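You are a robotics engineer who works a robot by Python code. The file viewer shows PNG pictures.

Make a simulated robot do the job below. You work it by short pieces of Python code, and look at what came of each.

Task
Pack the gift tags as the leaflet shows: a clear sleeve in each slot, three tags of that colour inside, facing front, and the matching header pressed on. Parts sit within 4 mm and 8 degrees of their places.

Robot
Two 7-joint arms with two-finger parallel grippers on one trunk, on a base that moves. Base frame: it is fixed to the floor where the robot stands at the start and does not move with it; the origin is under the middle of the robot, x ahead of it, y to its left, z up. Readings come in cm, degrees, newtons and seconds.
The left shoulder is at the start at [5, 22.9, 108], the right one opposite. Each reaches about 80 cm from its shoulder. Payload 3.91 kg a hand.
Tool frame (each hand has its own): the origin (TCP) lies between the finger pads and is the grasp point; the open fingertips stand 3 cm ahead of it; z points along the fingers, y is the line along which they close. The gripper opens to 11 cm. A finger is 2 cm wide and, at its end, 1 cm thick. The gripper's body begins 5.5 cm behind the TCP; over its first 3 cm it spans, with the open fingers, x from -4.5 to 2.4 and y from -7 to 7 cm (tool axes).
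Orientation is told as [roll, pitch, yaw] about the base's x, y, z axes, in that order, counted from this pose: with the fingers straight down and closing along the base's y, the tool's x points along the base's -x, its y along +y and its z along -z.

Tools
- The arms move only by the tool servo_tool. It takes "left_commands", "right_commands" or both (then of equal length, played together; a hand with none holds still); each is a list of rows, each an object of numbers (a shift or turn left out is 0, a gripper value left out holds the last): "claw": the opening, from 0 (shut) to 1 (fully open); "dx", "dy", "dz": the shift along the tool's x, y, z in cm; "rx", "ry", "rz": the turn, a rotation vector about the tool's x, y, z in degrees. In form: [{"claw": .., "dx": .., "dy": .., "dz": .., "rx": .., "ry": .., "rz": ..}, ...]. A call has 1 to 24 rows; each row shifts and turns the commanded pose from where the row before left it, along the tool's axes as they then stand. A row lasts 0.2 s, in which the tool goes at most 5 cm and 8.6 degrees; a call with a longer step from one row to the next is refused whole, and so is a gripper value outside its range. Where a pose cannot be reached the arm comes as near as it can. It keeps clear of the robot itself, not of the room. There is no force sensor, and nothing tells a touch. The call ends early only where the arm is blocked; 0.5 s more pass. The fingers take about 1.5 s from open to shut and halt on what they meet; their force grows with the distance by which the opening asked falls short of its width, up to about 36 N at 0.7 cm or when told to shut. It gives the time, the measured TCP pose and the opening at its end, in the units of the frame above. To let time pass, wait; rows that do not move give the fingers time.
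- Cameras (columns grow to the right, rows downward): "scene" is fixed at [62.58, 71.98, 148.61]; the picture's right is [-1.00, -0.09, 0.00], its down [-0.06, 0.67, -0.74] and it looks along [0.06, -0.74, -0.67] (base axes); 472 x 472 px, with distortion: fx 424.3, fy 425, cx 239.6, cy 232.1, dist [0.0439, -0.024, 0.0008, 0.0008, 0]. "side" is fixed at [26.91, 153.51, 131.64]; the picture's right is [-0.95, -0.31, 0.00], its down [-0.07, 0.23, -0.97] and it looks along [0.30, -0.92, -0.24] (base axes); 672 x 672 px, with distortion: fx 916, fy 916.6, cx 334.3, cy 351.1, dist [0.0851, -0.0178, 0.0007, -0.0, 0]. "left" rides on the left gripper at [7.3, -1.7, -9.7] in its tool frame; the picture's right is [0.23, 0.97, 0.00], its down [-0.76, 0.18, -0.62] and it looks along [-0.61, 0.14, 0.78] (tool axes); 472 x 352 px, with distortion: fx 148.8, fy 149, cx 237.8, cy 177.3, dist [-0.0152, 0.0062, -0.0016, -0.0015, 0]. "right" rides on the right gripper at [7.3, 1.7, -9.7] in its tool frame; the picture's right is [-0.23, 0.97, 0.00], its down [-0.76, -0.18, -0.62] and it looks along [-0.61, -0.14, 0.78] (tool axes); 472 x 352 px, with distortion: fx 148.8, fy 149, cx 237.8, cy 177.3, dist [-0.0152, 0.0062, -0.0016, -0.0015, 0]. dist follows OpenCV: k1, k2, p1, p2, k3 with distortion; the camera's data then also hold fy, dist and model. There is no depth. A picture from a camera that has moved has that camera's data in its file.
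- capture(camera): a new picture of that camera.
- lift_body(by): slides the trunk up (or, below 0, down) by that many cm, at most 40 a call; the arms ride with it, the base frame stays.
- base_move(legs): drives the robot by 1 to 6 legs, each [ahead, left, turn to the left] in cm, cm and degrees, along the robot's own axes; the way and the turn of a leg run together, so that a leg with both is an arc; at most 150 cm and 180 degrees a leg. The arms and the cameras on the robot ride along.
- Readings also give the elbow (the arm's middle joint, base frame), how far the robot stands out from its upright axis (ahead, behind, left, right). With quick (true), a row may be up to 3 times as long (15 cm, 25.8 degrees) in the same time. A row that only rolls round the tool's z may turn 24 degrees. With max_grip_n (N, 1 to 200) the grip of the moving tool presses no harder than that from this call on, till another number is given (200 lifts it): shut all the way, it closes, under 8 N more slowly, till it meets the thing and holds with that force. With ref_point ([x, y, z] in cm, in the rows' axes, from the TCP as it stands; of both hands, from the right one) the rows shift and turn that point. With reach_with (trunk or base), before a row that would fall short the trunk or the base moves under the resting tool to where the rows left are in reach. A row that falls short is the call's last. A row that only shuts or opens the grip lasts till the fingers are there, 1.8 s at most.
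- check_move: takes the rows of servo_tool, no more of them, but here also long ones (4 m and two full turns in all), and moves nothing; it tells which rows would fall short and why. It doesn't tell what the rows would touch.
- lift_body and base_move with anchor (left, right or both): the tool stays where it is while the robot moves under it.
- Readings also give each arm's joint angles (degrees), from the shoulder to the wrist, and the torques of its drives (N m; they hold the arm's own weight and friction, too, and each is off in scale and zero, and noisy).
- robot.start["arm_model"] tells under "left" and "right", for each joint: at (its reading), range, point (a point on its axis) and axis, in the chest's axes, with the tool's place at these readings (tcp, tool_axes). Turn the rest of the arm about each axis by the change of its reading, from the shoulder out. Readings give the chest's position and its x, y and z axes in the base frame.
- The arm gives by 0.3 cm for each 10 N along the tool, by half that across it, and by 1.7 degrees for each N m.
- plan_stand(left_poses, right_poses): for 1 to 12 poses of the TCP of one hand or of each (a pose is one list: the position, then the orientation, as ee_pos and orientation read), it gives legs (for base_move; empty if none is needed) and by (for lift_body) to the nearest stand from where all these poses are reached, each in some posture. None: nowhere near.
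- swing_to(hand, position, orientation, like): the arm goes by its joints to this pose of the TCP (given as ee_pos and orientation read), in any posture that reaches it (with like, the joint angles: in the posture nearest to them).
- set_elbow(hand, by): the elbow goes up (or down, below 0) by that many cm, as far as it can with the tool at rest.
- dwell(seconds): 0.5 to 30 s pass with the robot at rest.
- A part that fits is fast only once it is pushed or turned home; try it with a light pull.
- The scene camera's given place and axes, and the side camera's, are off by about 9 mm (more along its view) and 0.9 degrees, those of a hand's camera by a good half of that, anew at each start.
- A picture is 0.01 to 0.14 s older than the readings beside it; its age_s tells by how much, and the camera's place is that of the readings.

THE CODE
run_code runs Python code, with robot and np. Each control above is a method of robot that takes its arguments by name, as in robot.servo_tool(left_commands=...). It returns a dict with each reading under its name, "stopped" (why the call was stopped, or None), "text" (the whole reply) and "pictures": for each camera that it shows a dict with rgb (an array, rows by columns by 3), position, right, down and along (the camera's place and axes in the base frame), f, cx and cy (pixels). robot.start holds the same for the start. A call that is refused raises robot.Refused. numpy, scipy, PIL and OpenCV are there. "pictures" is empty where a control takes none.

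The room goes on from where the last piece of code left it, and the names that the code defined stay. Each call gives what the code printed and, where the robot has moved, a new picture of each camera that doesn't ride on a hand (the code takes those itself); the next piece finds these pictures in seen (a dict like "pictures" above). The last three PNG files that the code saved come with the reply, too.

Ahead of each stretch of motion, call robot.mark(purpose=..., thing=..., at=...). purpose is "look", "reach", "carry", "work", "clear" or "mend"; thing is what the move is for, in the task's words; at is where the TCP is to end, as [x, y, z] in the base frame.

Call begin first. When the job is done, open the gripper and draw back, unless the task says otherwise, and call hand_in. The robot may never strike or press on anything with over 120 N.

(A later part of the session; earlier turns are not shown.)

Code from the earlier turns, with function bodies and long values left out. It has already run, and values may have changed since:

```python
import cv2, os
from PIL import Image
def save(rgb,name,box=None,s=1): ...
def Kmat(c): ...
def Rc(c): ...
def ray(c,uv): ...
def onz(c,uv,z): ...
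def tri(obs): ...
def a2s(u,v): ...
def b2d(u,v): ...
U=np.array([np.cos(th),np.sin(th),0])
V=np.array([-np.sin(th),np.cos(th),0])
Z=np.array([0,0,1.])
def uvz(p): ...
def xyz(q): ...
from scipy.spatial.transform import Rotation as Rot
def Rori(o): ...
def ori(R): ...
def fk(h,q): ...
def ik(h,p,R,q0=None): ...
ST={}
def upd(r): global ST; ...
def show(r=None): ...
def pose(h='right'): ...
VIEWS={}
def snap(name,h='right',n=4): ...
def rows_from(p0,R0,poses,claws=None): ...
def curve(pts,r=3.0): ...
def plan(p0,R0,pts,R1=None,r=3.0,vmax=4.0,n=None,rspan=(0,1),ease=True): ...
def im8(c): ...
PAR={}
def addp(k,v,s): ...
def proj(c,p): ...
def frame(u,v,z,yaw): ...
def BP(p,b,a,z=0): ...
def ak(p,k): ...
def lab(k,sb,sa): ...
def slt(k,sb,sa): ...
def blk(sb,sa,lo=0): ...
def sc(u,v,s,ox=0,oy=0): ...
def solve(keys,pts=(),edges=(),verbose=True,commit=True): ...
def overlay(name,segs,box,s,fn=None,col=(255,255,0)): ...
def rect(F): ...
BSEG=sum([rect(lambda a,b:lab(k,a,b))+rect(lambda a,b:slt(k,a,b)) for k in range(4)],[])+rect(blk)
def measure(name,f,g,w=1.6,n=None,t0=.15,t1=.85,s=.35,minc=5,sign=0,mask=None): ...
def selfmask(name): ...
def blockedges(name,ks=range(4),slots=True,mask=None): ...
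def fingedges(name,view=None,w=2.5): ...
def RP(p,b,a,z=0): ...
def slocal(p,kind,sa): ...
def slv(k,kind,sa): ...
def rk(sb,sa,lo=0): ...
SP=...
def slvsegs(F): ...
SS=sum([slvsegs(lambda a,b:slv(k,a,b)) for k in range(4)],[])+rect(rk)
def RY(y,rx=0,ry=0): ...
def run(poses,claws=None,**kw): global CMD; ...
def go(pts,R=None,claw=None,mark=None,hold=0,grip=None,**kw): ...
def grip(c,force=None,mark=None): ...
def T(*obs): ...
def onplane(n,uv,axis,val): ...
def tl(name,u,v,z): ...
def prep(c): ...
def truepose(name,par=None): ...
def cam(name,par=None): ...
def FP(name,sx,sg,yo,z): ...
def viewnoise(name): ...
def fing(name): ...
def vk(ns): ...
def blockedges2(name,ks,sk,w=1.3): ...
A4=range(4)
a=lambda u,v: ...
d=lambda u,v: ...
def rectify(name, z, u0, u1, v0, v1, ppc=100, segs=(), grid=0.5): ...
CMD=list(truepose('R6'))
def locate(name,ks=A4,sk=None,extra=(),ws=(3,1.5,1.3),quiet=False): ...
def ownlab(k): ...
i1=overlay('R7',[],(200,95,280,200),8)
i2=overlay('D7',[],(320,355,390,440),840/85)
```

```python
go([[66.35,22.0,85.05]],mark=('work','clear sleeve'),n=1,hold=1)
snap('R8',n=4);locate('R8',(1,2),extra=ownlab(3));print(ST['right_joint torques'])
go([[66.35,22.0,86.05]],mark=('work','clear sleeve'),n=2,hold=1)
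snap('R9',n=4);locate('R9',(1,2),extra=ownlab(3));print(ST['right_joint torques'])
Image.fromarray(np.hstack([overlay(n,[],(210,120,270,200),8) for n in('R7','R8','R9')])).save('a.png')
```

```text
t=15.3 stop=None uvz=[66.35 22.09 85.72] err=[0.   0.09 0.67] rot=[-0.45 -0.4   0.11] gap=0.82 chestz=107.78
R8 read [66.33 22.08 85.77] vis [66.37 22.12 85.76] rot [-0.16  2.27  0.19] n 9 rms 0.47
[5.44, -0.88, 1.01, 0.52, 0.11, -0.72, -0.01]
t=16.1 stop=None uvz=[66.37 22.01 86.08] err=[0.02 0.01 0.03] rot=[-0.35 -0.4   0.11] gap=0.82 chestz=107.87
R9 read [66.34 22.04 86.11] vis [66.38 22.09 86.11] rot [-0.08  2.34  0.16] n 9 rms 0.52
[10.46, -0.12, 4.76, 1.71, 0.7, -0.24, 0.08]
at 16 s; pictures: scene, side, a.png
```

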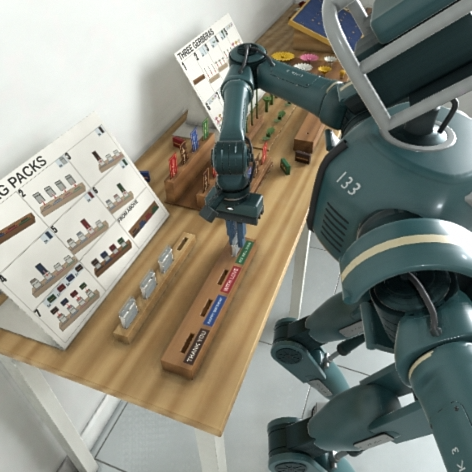

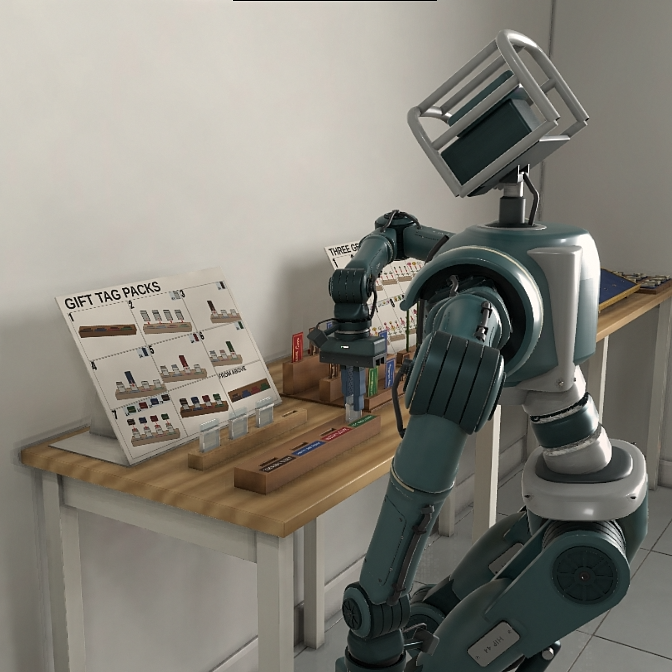

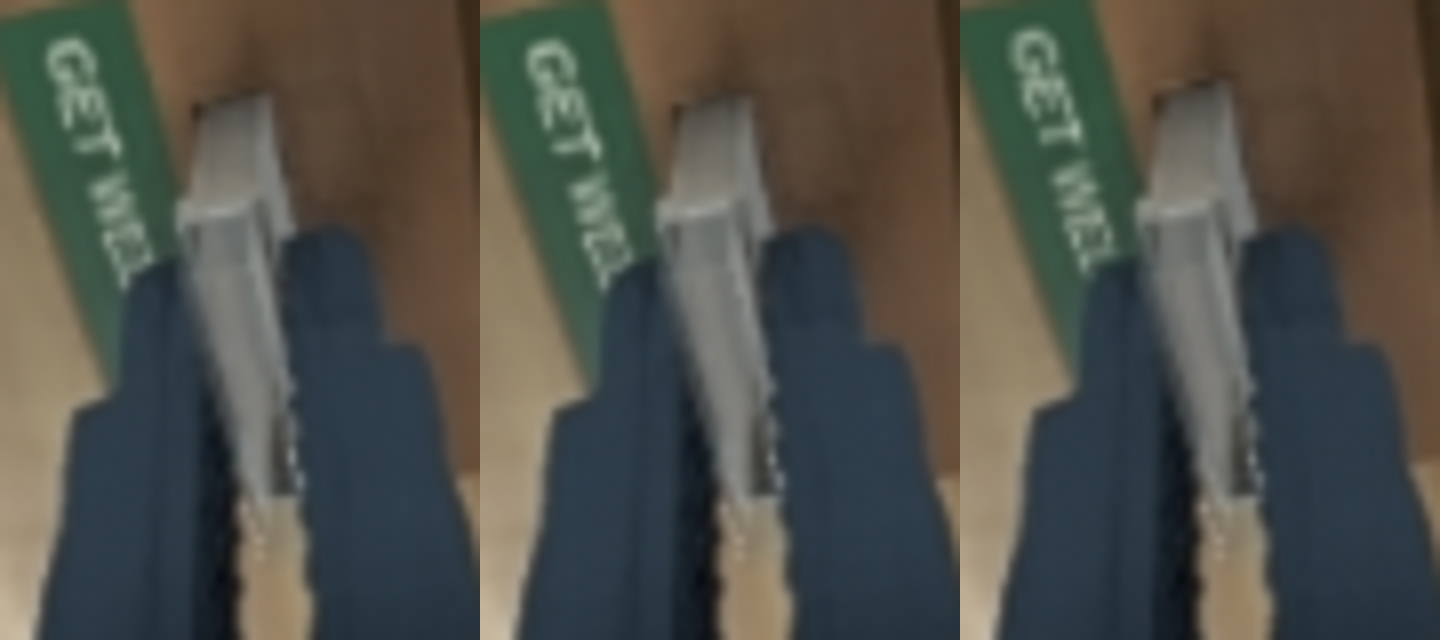

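```python
RK=['ru','rv','rz','ryaw','rp','wa','wb','hr','lipb','lipa','hf','Ra','Rb','rh']+[f'sd{a}{k}' for a in 'uv' for k in A4]
b3=lambda u,v:sc(u,v,12,190,18);b4=lambda u,v:sc(u-660,v,15,205,120)
SP3=[('R3',slv(2,'lip',1),b3(97,157),.5),('R3',slv(2,'lip',-1),b3(365,1107),.5),('R3',slv(2,'br',-1),b3(513,1058),.5),('R3',slv(3,'lip',1),b4(1057,385),.6),('R3',slv(3,'fb',1),b4(1085,185),.6),('R3',slv(3,'bb',1),b4(1205,158),.6)]
solve(RK,SP+SP3)
SLV=[uvz(RP(PAR,PAR[f'sdu{k}'],(1.5-k)*PAR['rp']+PAR[f'sdv{k}'])) for k in A4];SLOT=[uvz(BP(PAR,0,ak(PAR,k))) for k in A4];print(SLV,SLOT)
robot.mark(purpose='carry',thing='clear sleeve',at=[float(x) for x in xyz([66.35,22.0,85.7])])
T1=(xyz([66.33,22.0,85.68]),CMD[1]);run([T1])
grip(.2,mark=('clear','clear sleeve'))
s=SLV[2]
go([[66.33,22.0,90.6],[s[0]+.05,s[1]-.08,90.6],[s[0]+.05,s[1]-.08,85.35]],RY(.1,.25,2.9),mark=('reach','clear sleeve'),r=[2.0,2.2],vmax=3.2,hold=1)
snap('R10',n=8);locate('R10',(0,1,2));snap('D10','side',4)
overlay('R10',SS+BSEG,(60,0,310,200),5,'a.png');
```

```text
ru=79.30±0.03 rv=34.93±0.03 rz=80.30±0.04 ryaw=0.36±0.14 rp=7.48±0.03 wa=2.15±0.02 wb=0.41±0.02 hr=3.45±0.05 lipb=0.49±0.03 lipa=2.19±0.02 hf=4.57±0.08 Ra=14.99±0.06 Rb=1.55±0.05 rh=2.40±0.09 sdu0=-0.01±0.03 sdu1=0.02±0.03 sdu2=0.01±0.03 sdu3=0.00±0.03 sdv0=0.02±0.05 sdv1=-0.01±0.04 sdv2=0.02±0.03 sdv3=0.00±0.05 rms 0.69
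[array([79.22, 46.17, 80.3 ]), array([79.29, 38.66, 80.3 ]), array([79.33, 31.21, 80.3 ]), array([79.37, 23.71, 80.3 ])] [array([66.24, 47.66, 81.08]), array([66.26, 39.15, 81.08]), array([66.28, 30.63, 81.08]), array([66.3 , 22.12, 81.08])]
t=16.6 stop=None uvz=[66.38 22.05 85.77] err=[0.05 0.05 0.09] rot=[-0.45 -0.2   0.01] gap=0.82 chestz=107.89
t=17.2 stop=None uvz=[66.37 22.06 85.76] err=[0.04 0.06 0.08] rot=[-0.25 -0.1   0.01] gap=2.13 chestz=107.89
t=19.7 stop=None uvz=[79.37 31.51 85.37] err=[-0.01  0.38  0.02] rot=[-0.16  0.1   0.11] gap=2.13 chestz=107.92
R10 read [79.36 31.39 85.38] vis [79.4  31.4  85.38] rot [0.16 2.94 0.2 ] n 17 rms 0.56
at 20 s; pictures: scene, side, a.png
```

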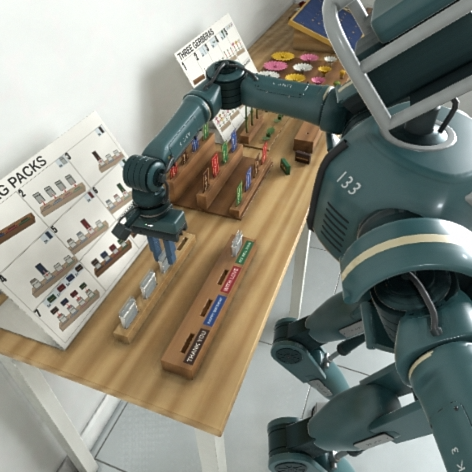

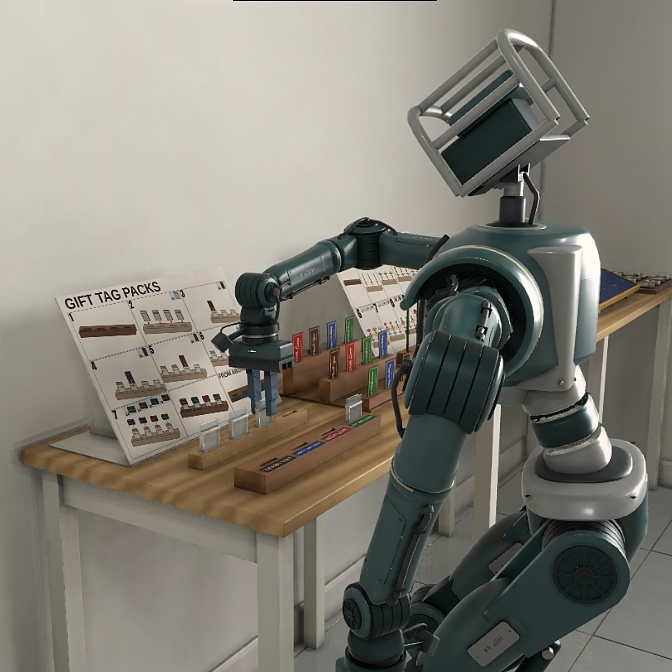

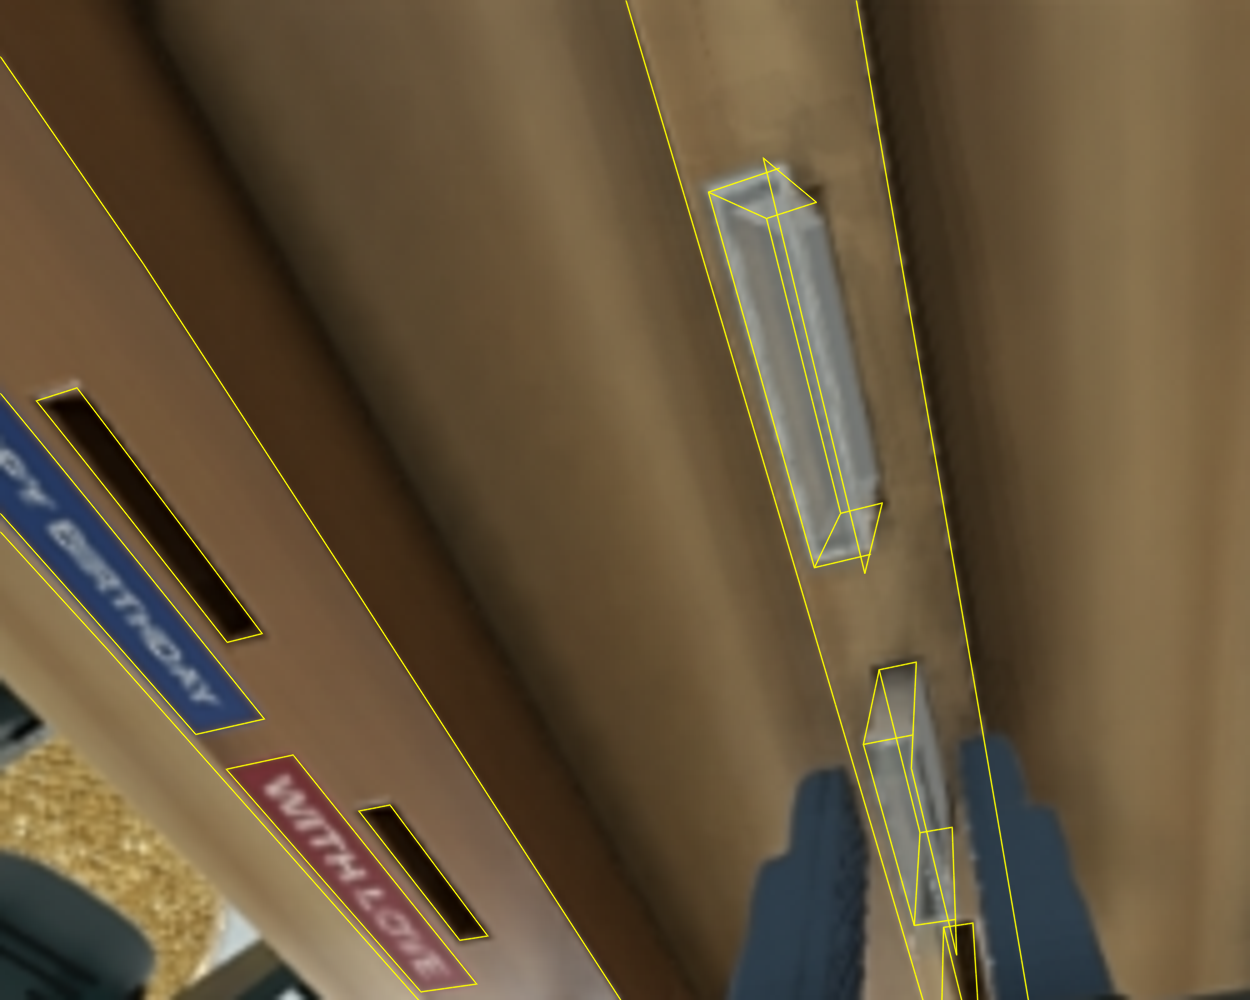

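```python
RS=RY(.1,.1,2.8)
def pick_sleeve(k,ks):
    global FOOT,CMD
    grip(0,14,mark=('reach','clear sleeve'))
    n=f'G{k}';snap(n,n=4);p,R=locate(n,ks)
    FOOT=R.T@(xyz([SLV[k][0],SLV[k][1],78.85])-p);print('foot in tool',FOOT)
    c=uvz(CMD[0]);off=uvz(p)-c
    t=uvz(xyz([SLOT[k][0],SLOT[k][1],81.5])-RS@FOOT)
    go([[c[0],c[1],90.0],[t[0],t[1],89.9],[t[0],t[1],t[2]+.05]],RS,mark=('carry','clear sleeve'),r=[2.0,1.5],vmax=2.8,hold=1)
def see_foot(k,ks):
    n=f'H{k}';snap(n,n=8);p,R=locate(n,ks,extra=ownlab(k)+(EXTRA0 if k==0 else []))
    f=uvz(p+R@FOOT);print('foot',f,'slot',SLOT[k])
    Image.fromarray(np.hstack([rectify(n,f[2],65,67.6,SLOT[k][1]-.1,SLOT[k][1]+3.4,200,rect(lambda a,b:slt(k,a,b))),overlay(n,[],(200,100,280,200),7)])).save('a.png')
pick_sleeve(2,(0,1,2));see_foot(2,(0,1))
```

```text
t=20.9 stop=None uvz=[79.4  31.28 85.43] err=[0.03 0.15 0.08] rot=[-0.16  0.1   0.11] gap=0.88 chestz=107.91
G2 read [79.4  31.3  85.35] vis [79.39 31.37 85.42] rot [0.18 2.97 0.18] n 17 rms 0.54
foot in tool [-0.19  0.28  6.56]
t=23.3 stop=None uvz=[66.3  31.09 88.11] err=[-0.02  0.28 -0.01] rot=[-0.3 -0.2 -0.1] gap=0.9 chestz=108.05
H2 read [66.29 31.03 88.2 ] vis [66.27 31.   88.25] rot [-0.24  2.57  0.04] n 10 rms 0.41
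foot [66.26 30.79 81.68] slot [66.28 30.63 81.08]
Traceback (most recent call last):
  File "code28", line 15, in <module>
    pick_sleeve(2,(0,1,2));see_foot(2,(0,1))
                           ~~~~~~~~^^^^^^^^^
  File "code28", line 14, in see_foot
    Image.fromarray(np.hstack([rectify(n,f[2],65,67.6,SLOT[k][1]-.1,SLOT[k][1]+3.4,200,rect(lambda a,b:slt(k,a,b))),overlay(n,[],(200,100,280,200),7)])).save('a.png')
                    ~~~~~~~~~^^^^^^^^^^^^^^^^^^^^^^^^^^^^^^^^^^^^^^^^^^^^^^^^^^^^^^^^^^^^^^^^^^^^^^^^^^^^^^^^^^^^^^^^^^^^^^^^^^^^^^^^^^^^^^^^^^^^^^^^^^
ValueError: all the input array dimensions except for the concatenation axis must match exactly, but along dimension 0, the array at index 0 has size 701 and the array at index 1 has size 700
at 23 s; pictures: scene, side
```

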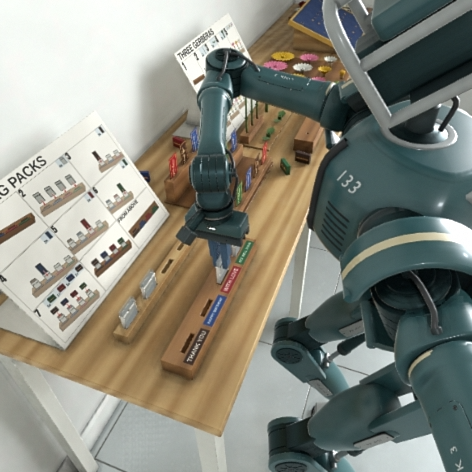

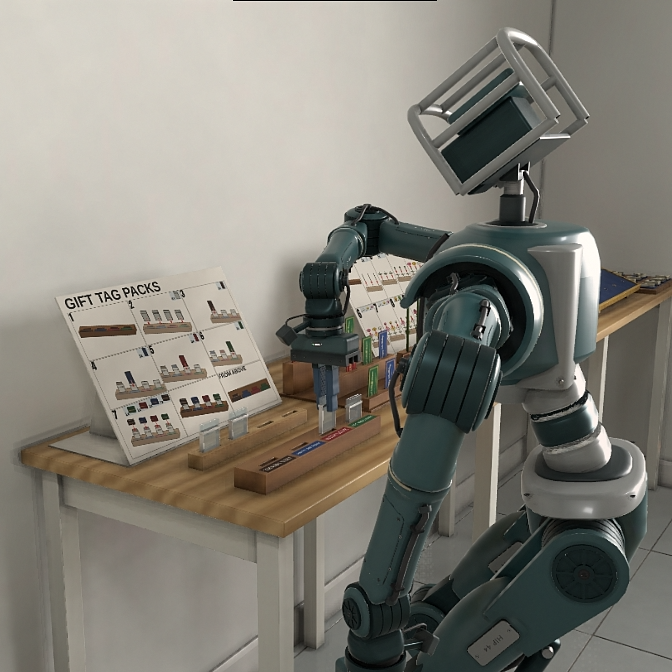

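```python
def hs(ims,fn):
    H=max(i.shape[0] for i in ims);Image.fromarray(np.hstack([np.pad(i,((0,H-i.shape[0]),(0,4),(0,0))) for i in ims])).save(fn)
def see_foot(k,ks):
    n=f'H{k}';snap(n,n=8);p,R=locate(n,ks,extra=ownlab(k)+(EXTRA0 if k==0 else []))
    f=uvz(p+R@FOOT);print('foot',f,'slot',SLOT[k])
    hs([rectify(n,f[2],65,67.6,SLOT[k][1]-.1,SLOT[k][1]+3.4,200,rect(lambda a,b:slt(k,a,b))),overlay(n,[],(200,100,280,200),7)],'a.png')
see_foot(2,(0,1))
```

```text
H2 read [66.29 31.03 88.2 ] vis [66.27 31.   88.24] rot [-0.24  2.57  0.04] n 10 rms 0.42
foot [66.26 30.79 81.68] slot [66.28 30.63 81.08]
at 23 s; pictures: a.png
```

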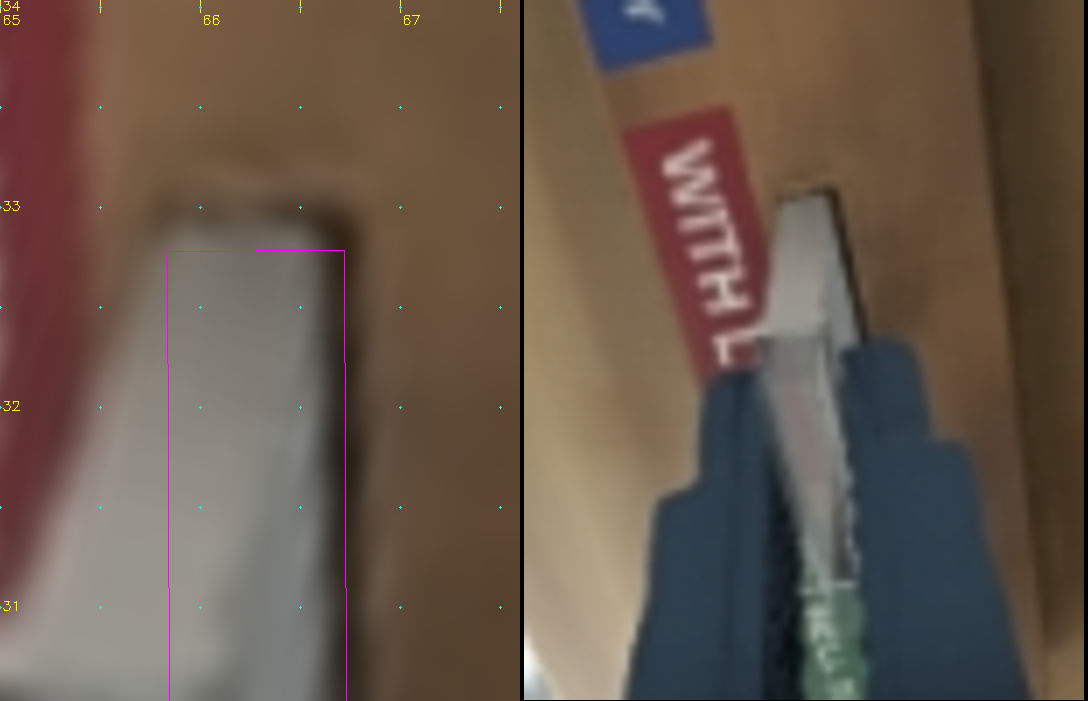

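```python
def seat_sleeve(k,du,dv,ks):
    p,R=truepose(f'H{k}');f=uvz(p+R@FOOT);c=uvz(CMD[0]);dz=79.27-f[2]-.12
    robot.mark(purpose='carry',thing='clear sleeve',at=[float(x) for x in xyz(c+[du,dv,dz])])
    ps=[(xyz(c+[du,dv,z]),CMD[1]) for z in(-.15,-.5,-1.2,dz+.4,dz)]
    run(ps);n=f'I{k}';snap(n,n=4);p,R=locate(n,ks,extra=ownlab(k)+(EXTRA0 if k==0 else []));f=uvz(p+R@FOOT);print('foot',f,ST['right_joint torques']);return f
def next_sleeve(k,ks,dv=-.2):
    grip(.2,mark=('clear','clear sleeve'));c=uvz(CMD[0]);s=SLV[k]
    go([[c[0],c[1],90.6],[s[0]+.05,s[1]+dv,90.6],[s[0]+.05,s[1]+dv,85.35]],RY(.1,.25,2.9),mark=('reach','clear sleeve'),r=[2.0,2.2],vmax=3.2,hold=1)
    n=f'F{k}';snap(n,n=8);locate(n,ks);print('sleeve',s)
    overlay(n,SS+BSEG,(60,0,310,200),4,'a.png')
f=seat_sleeve(2,.07,-.15,(0,1))
if f[2]<79.45: next_sleeve(1,(0,1))
```

```text
t=24.5 stop=None uvz=[66.45 30.62 85.82] err=[ 0.07 -0.04  0.23] rot=[-0.3 -0.2 -0.1] gap=0.9 chestz=108.06
I2 read [66.39 30.7  85.81] vis [66.37 30.81 85.86] rot [-0.13  2.58  0.1 ] n 9 rms 0.36
foot [66.35 30.61 79.3 ] [10.01, 0.23, 3.76, -0.45, -0.19, -0.56, 0.01]
t=25.1 stop=None uvz=[66.31 30.73 85.61] err=[-0.08  0.08  0.02] rot=[-0.2 -0.2 -0.1] gap=2.18 chestz=108.04
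t=27.7 stop=None uvz=[79.33 38.46 85.38] err=[-0.01  0.    0.03] rot=[-0.16  0.1   0.11] gap=2.18 chestz=108.05
F1 read [79.32 38.45 85.45] vis [79.35 38.54 85.44] rot [0.12 2.98 0.18] n 16 rms 0.58
sleeve [79.29 38.66 80.3 ]
at 28 s; pictures: scene, side, a.png
```

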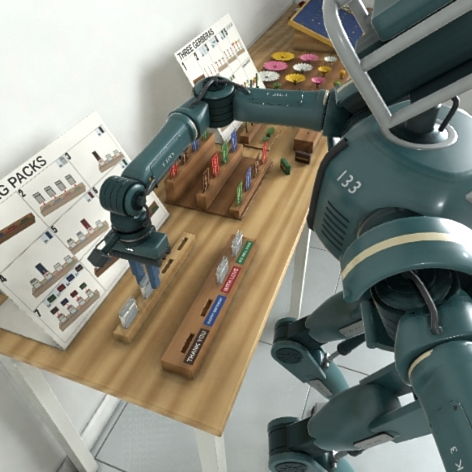

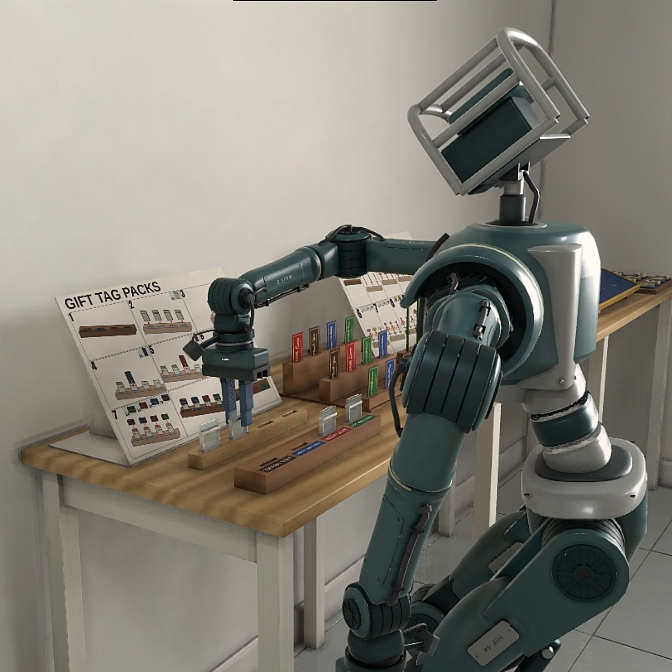

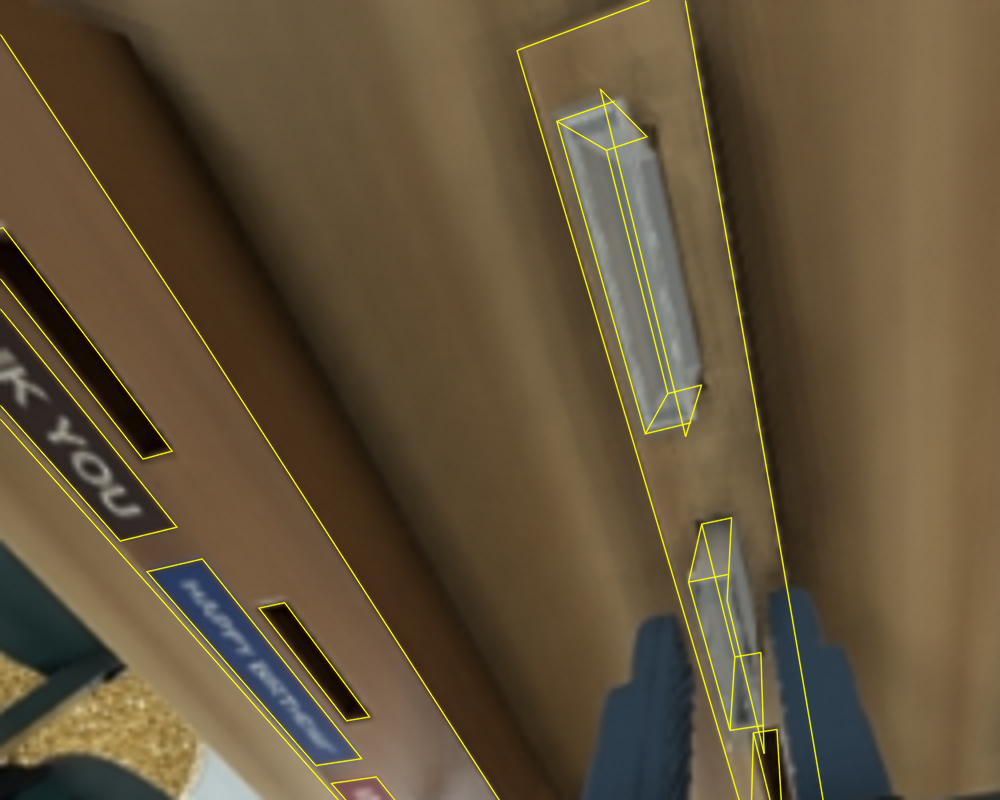

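```python
SLV[0][0]=79.28
pick_sleeve(1,(0,1));see_foot(1,(0,))
```

```text
t=28.6 stop=None uvz=[79.33 38.45 85.37] err=[-0.01 -0.01  0.02] rot=[-0.06  0.1   0.11] gap=0.85 chestz=108.05
G1 read [79.33 38.45 85.44] vis [79.35 38.53 85.42] rot [0.17 2.97 0.18] n 16 rms 0.59
foot in tool [0.11 0.28 6.57]
t=30.8 stop=None uvz=[66.26 39.08 88.17] err=[-0.03  0.05  0.05] rot=[-0.01  0.2   0.1 ] gap=0.85 chestz=107.93
H1 read [66.19 39.04 88.09] vis [66.28 39.08 88.16] rot [0.09 2.96 0.16] n 9 rms 0.42
foot [66.22 39.2  81.58] slot [66.26 39.15 81.08]
at 31 s; pictures: scene, side, a.png
```

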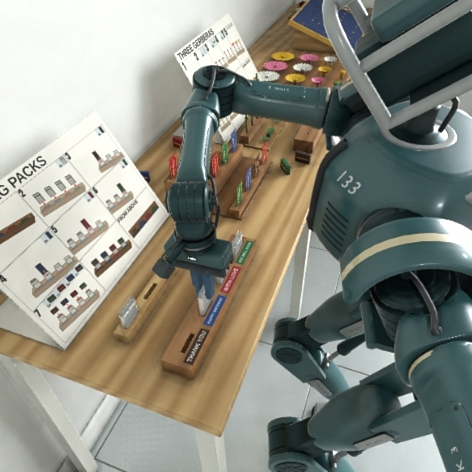

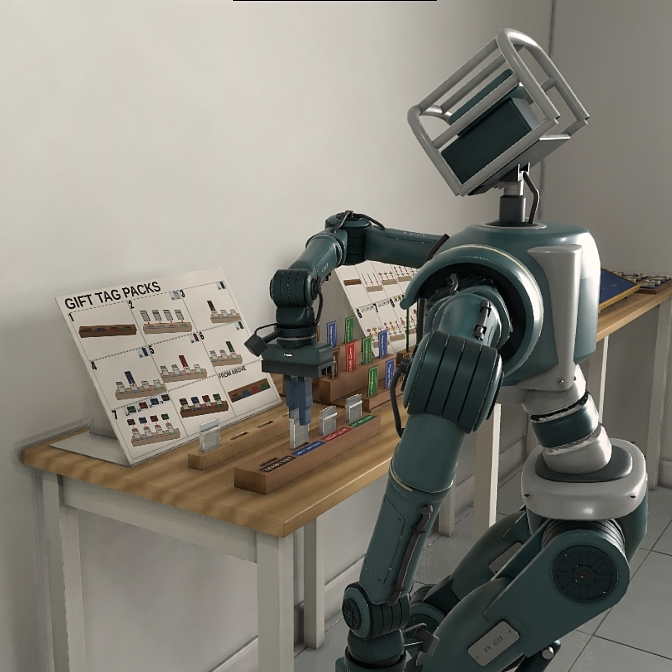

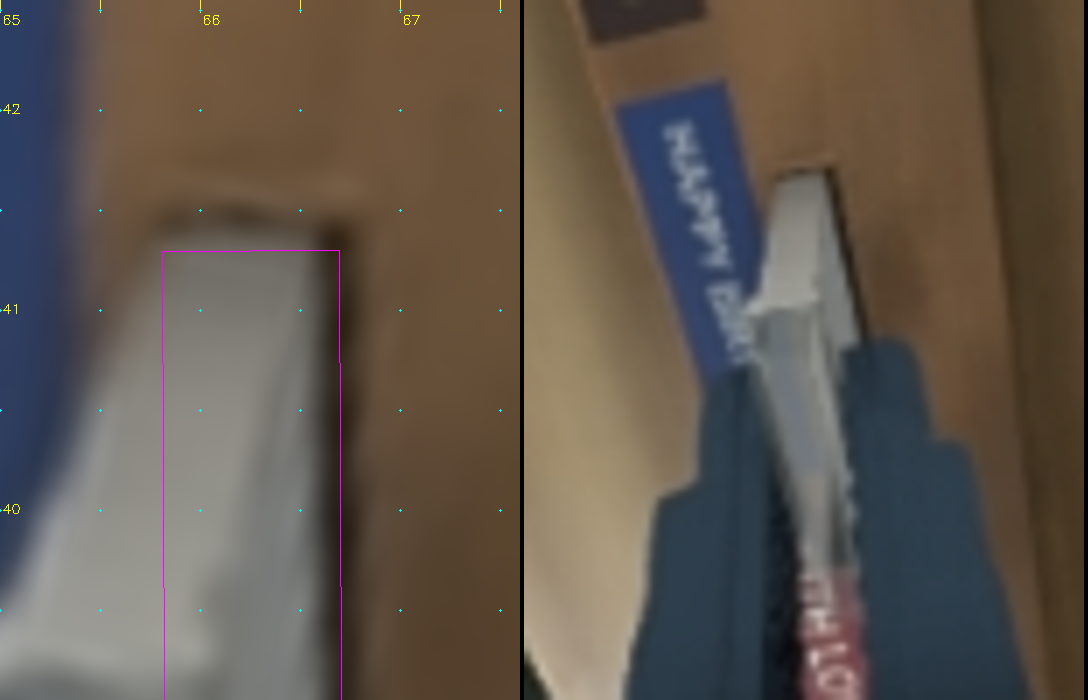

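```python
f=seat_sleeve(1,.05,-.1,(0,))
if f[2]<79.45: next_sleeve(0,(0,),dv=-.05)
```

```text
t=32.1 stop=None uvz=[66.4  39.   85.77] err=[0.05 0.07 0.08] rot=[-0.5 -0.   0. ] gap=0.88 chestz=107.94
I1 read [66.37 38.94 85.85] vis [66.35 39.09 85.89] rot [-0.35  2.8   0.13] n 9 rms 0.4
foot [66.31 39.16 79.32] [11.27, 0.32, 4.69, -0.65, -0.33, -0.77, -0.07]
t=32.7 stop=None uvz=[66.42 39.1  85.68] err=[ 0.08  0.17 -0.01] rot=[-0.5 -0.   0.1] gap=2.18 chestz=107.92
t=35.2 stop=None uvz=[79.46 46.14 85.32] err=[ 0.13  0.02 -0.03] rot=[-0.15  0.    0.11] gap=2.18 chestz=107.93
F0 read [79.43 46.16 85.31] vis [79.35 46.29 85.31] rot [0.1  2.95 0.12] n 8 rms 0.35
sleeve [79.28 46.17 80.3 ]
at 35 s; pictures: scene, side, a.png
```

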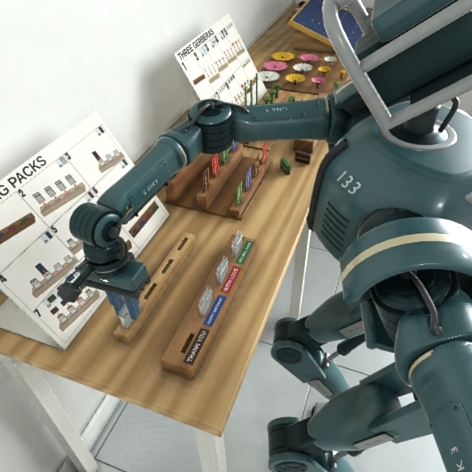

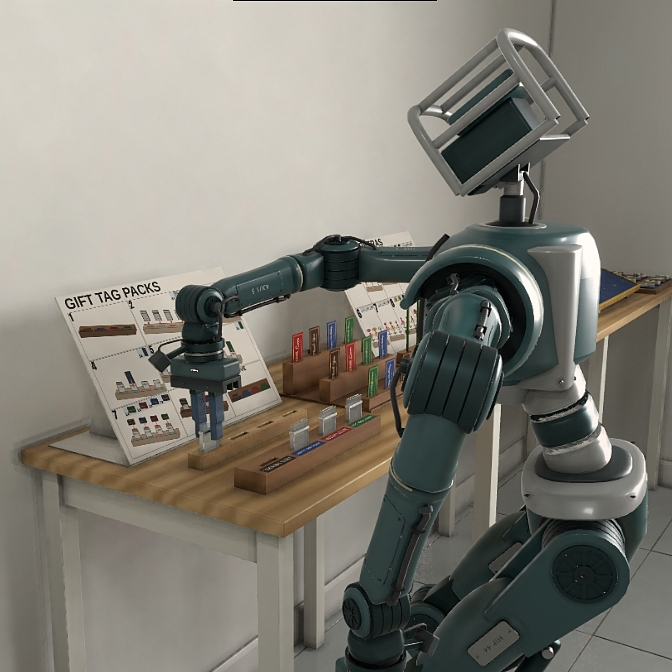

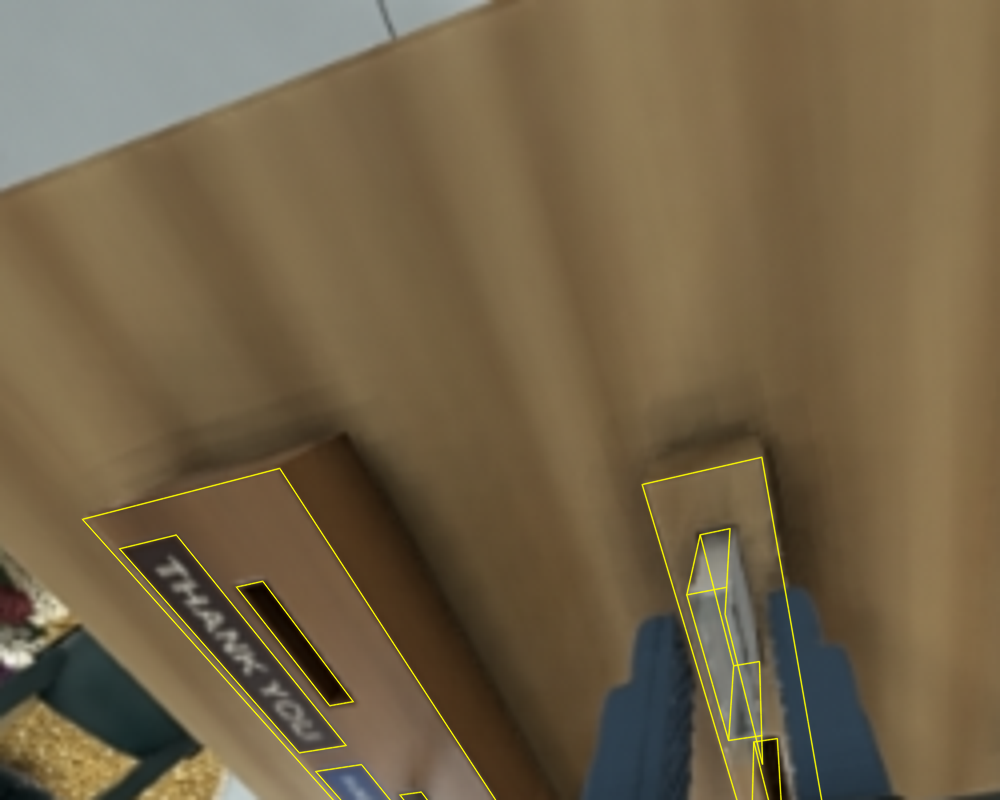

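```python
EXTRA0=[(lab(0,1,1),lab(0,1,-1),dict(t0=.04,t1=.2))]
pick_sleeve(0,(0,));see_foot(0,())
```

```text
t=36.4 stop=None uvz=[79.47 46.14 85.33] err=[ 0.14  0.02 -0.02] rot=[-0.15  0.    0.11] gap=0.85 chestz=107.93
G0 read [79.43 46.16 85.32] vis [79.36 46.29 85.32] rot [0.11 2.94 0.11] n 8 rms 0.35
foot in tool [-0.13  0.25  6.46]
t=38.7 stop=None uvz=[66.26 47.78 87.99] err=[-0.04 -0.   -0.03] rot=[-0.01  0.1   0.1 ] gap=0.84 chestz=107.68
H0 read [66.26 47.78 87.96] vis [66.26 47.86 87.95] rot [0.07 2.95 0.17] n 3 rms 0.17
foot [66.17 47.74 81.48] slot [66.24 47.66 81.08]
at 39 s; pictures: scene, side, a.png
```

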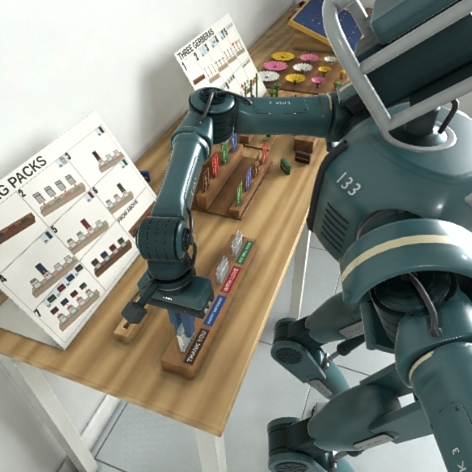

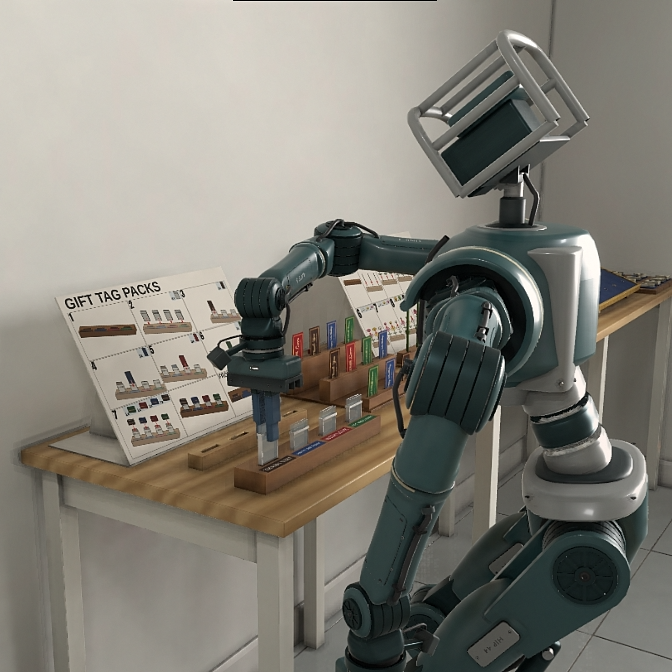

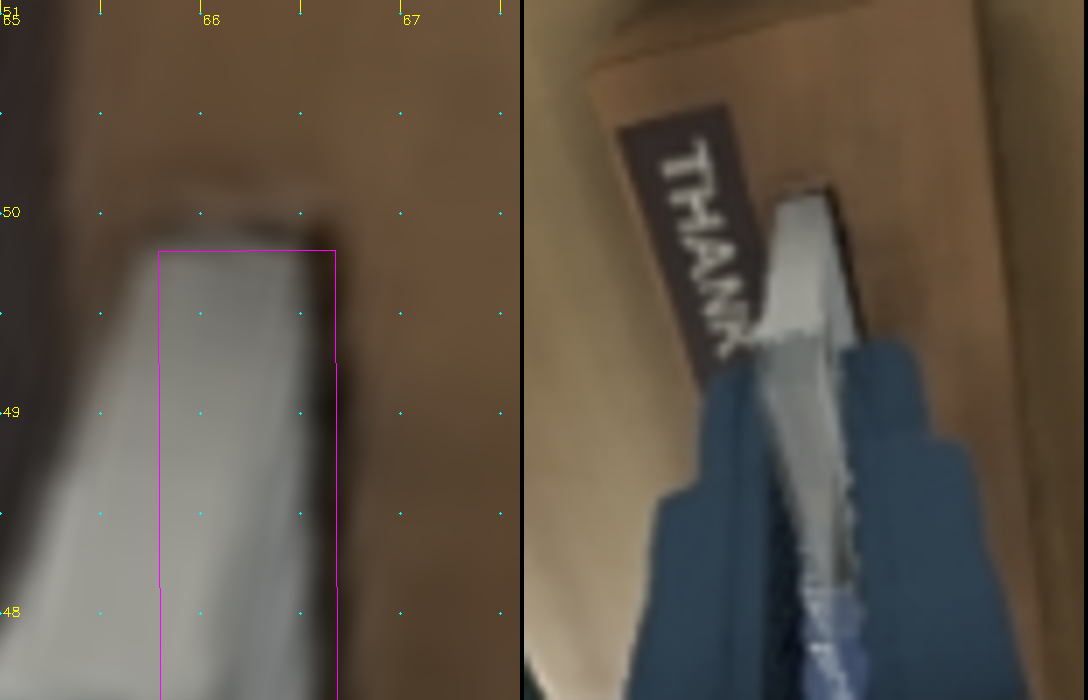

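```python
f=seat_sleeve(0,.1,-.06,())
if f[2]<79.45: grip(.2,mark=('clear','clear sleeve'))
snap('J0',n=8)
hs([overlay('D0',[],(275,305,440,415),8)],'a.png');hs([overlay('S0',[],(135,105,320,225),7)],'b.png');hs([overlay('R1',[],(0,10,200,200),6)],'c.png')
```

```text
t=40.1 stop=None uvz=[66.38 47.76 85.61] err=[-0.02  0.04 -0.08] rot=[-0.01  0.1   0.1 ] gap=0.84 chestz=107.68
I0 read [66.38 47.76 85.63] vis [66.39 47.8  85.62] rot [0.1  2.96 0.17] n 3 rms 0.11
foot [66.31 47.67 79.15] [12.87, 0.66, 4.51, -0.47, -0.11, -0.08, 0.1]
t=40.7 stop=None uvz=[66.43 47.75 85.67] err=[ 0.02  0.03 -0.02] rot=[-0.21  0.1   0.1 ] gap=2.15 chestz=107.67
at 41 s; pictures: scene, side, a.png, b.png, c.png
```

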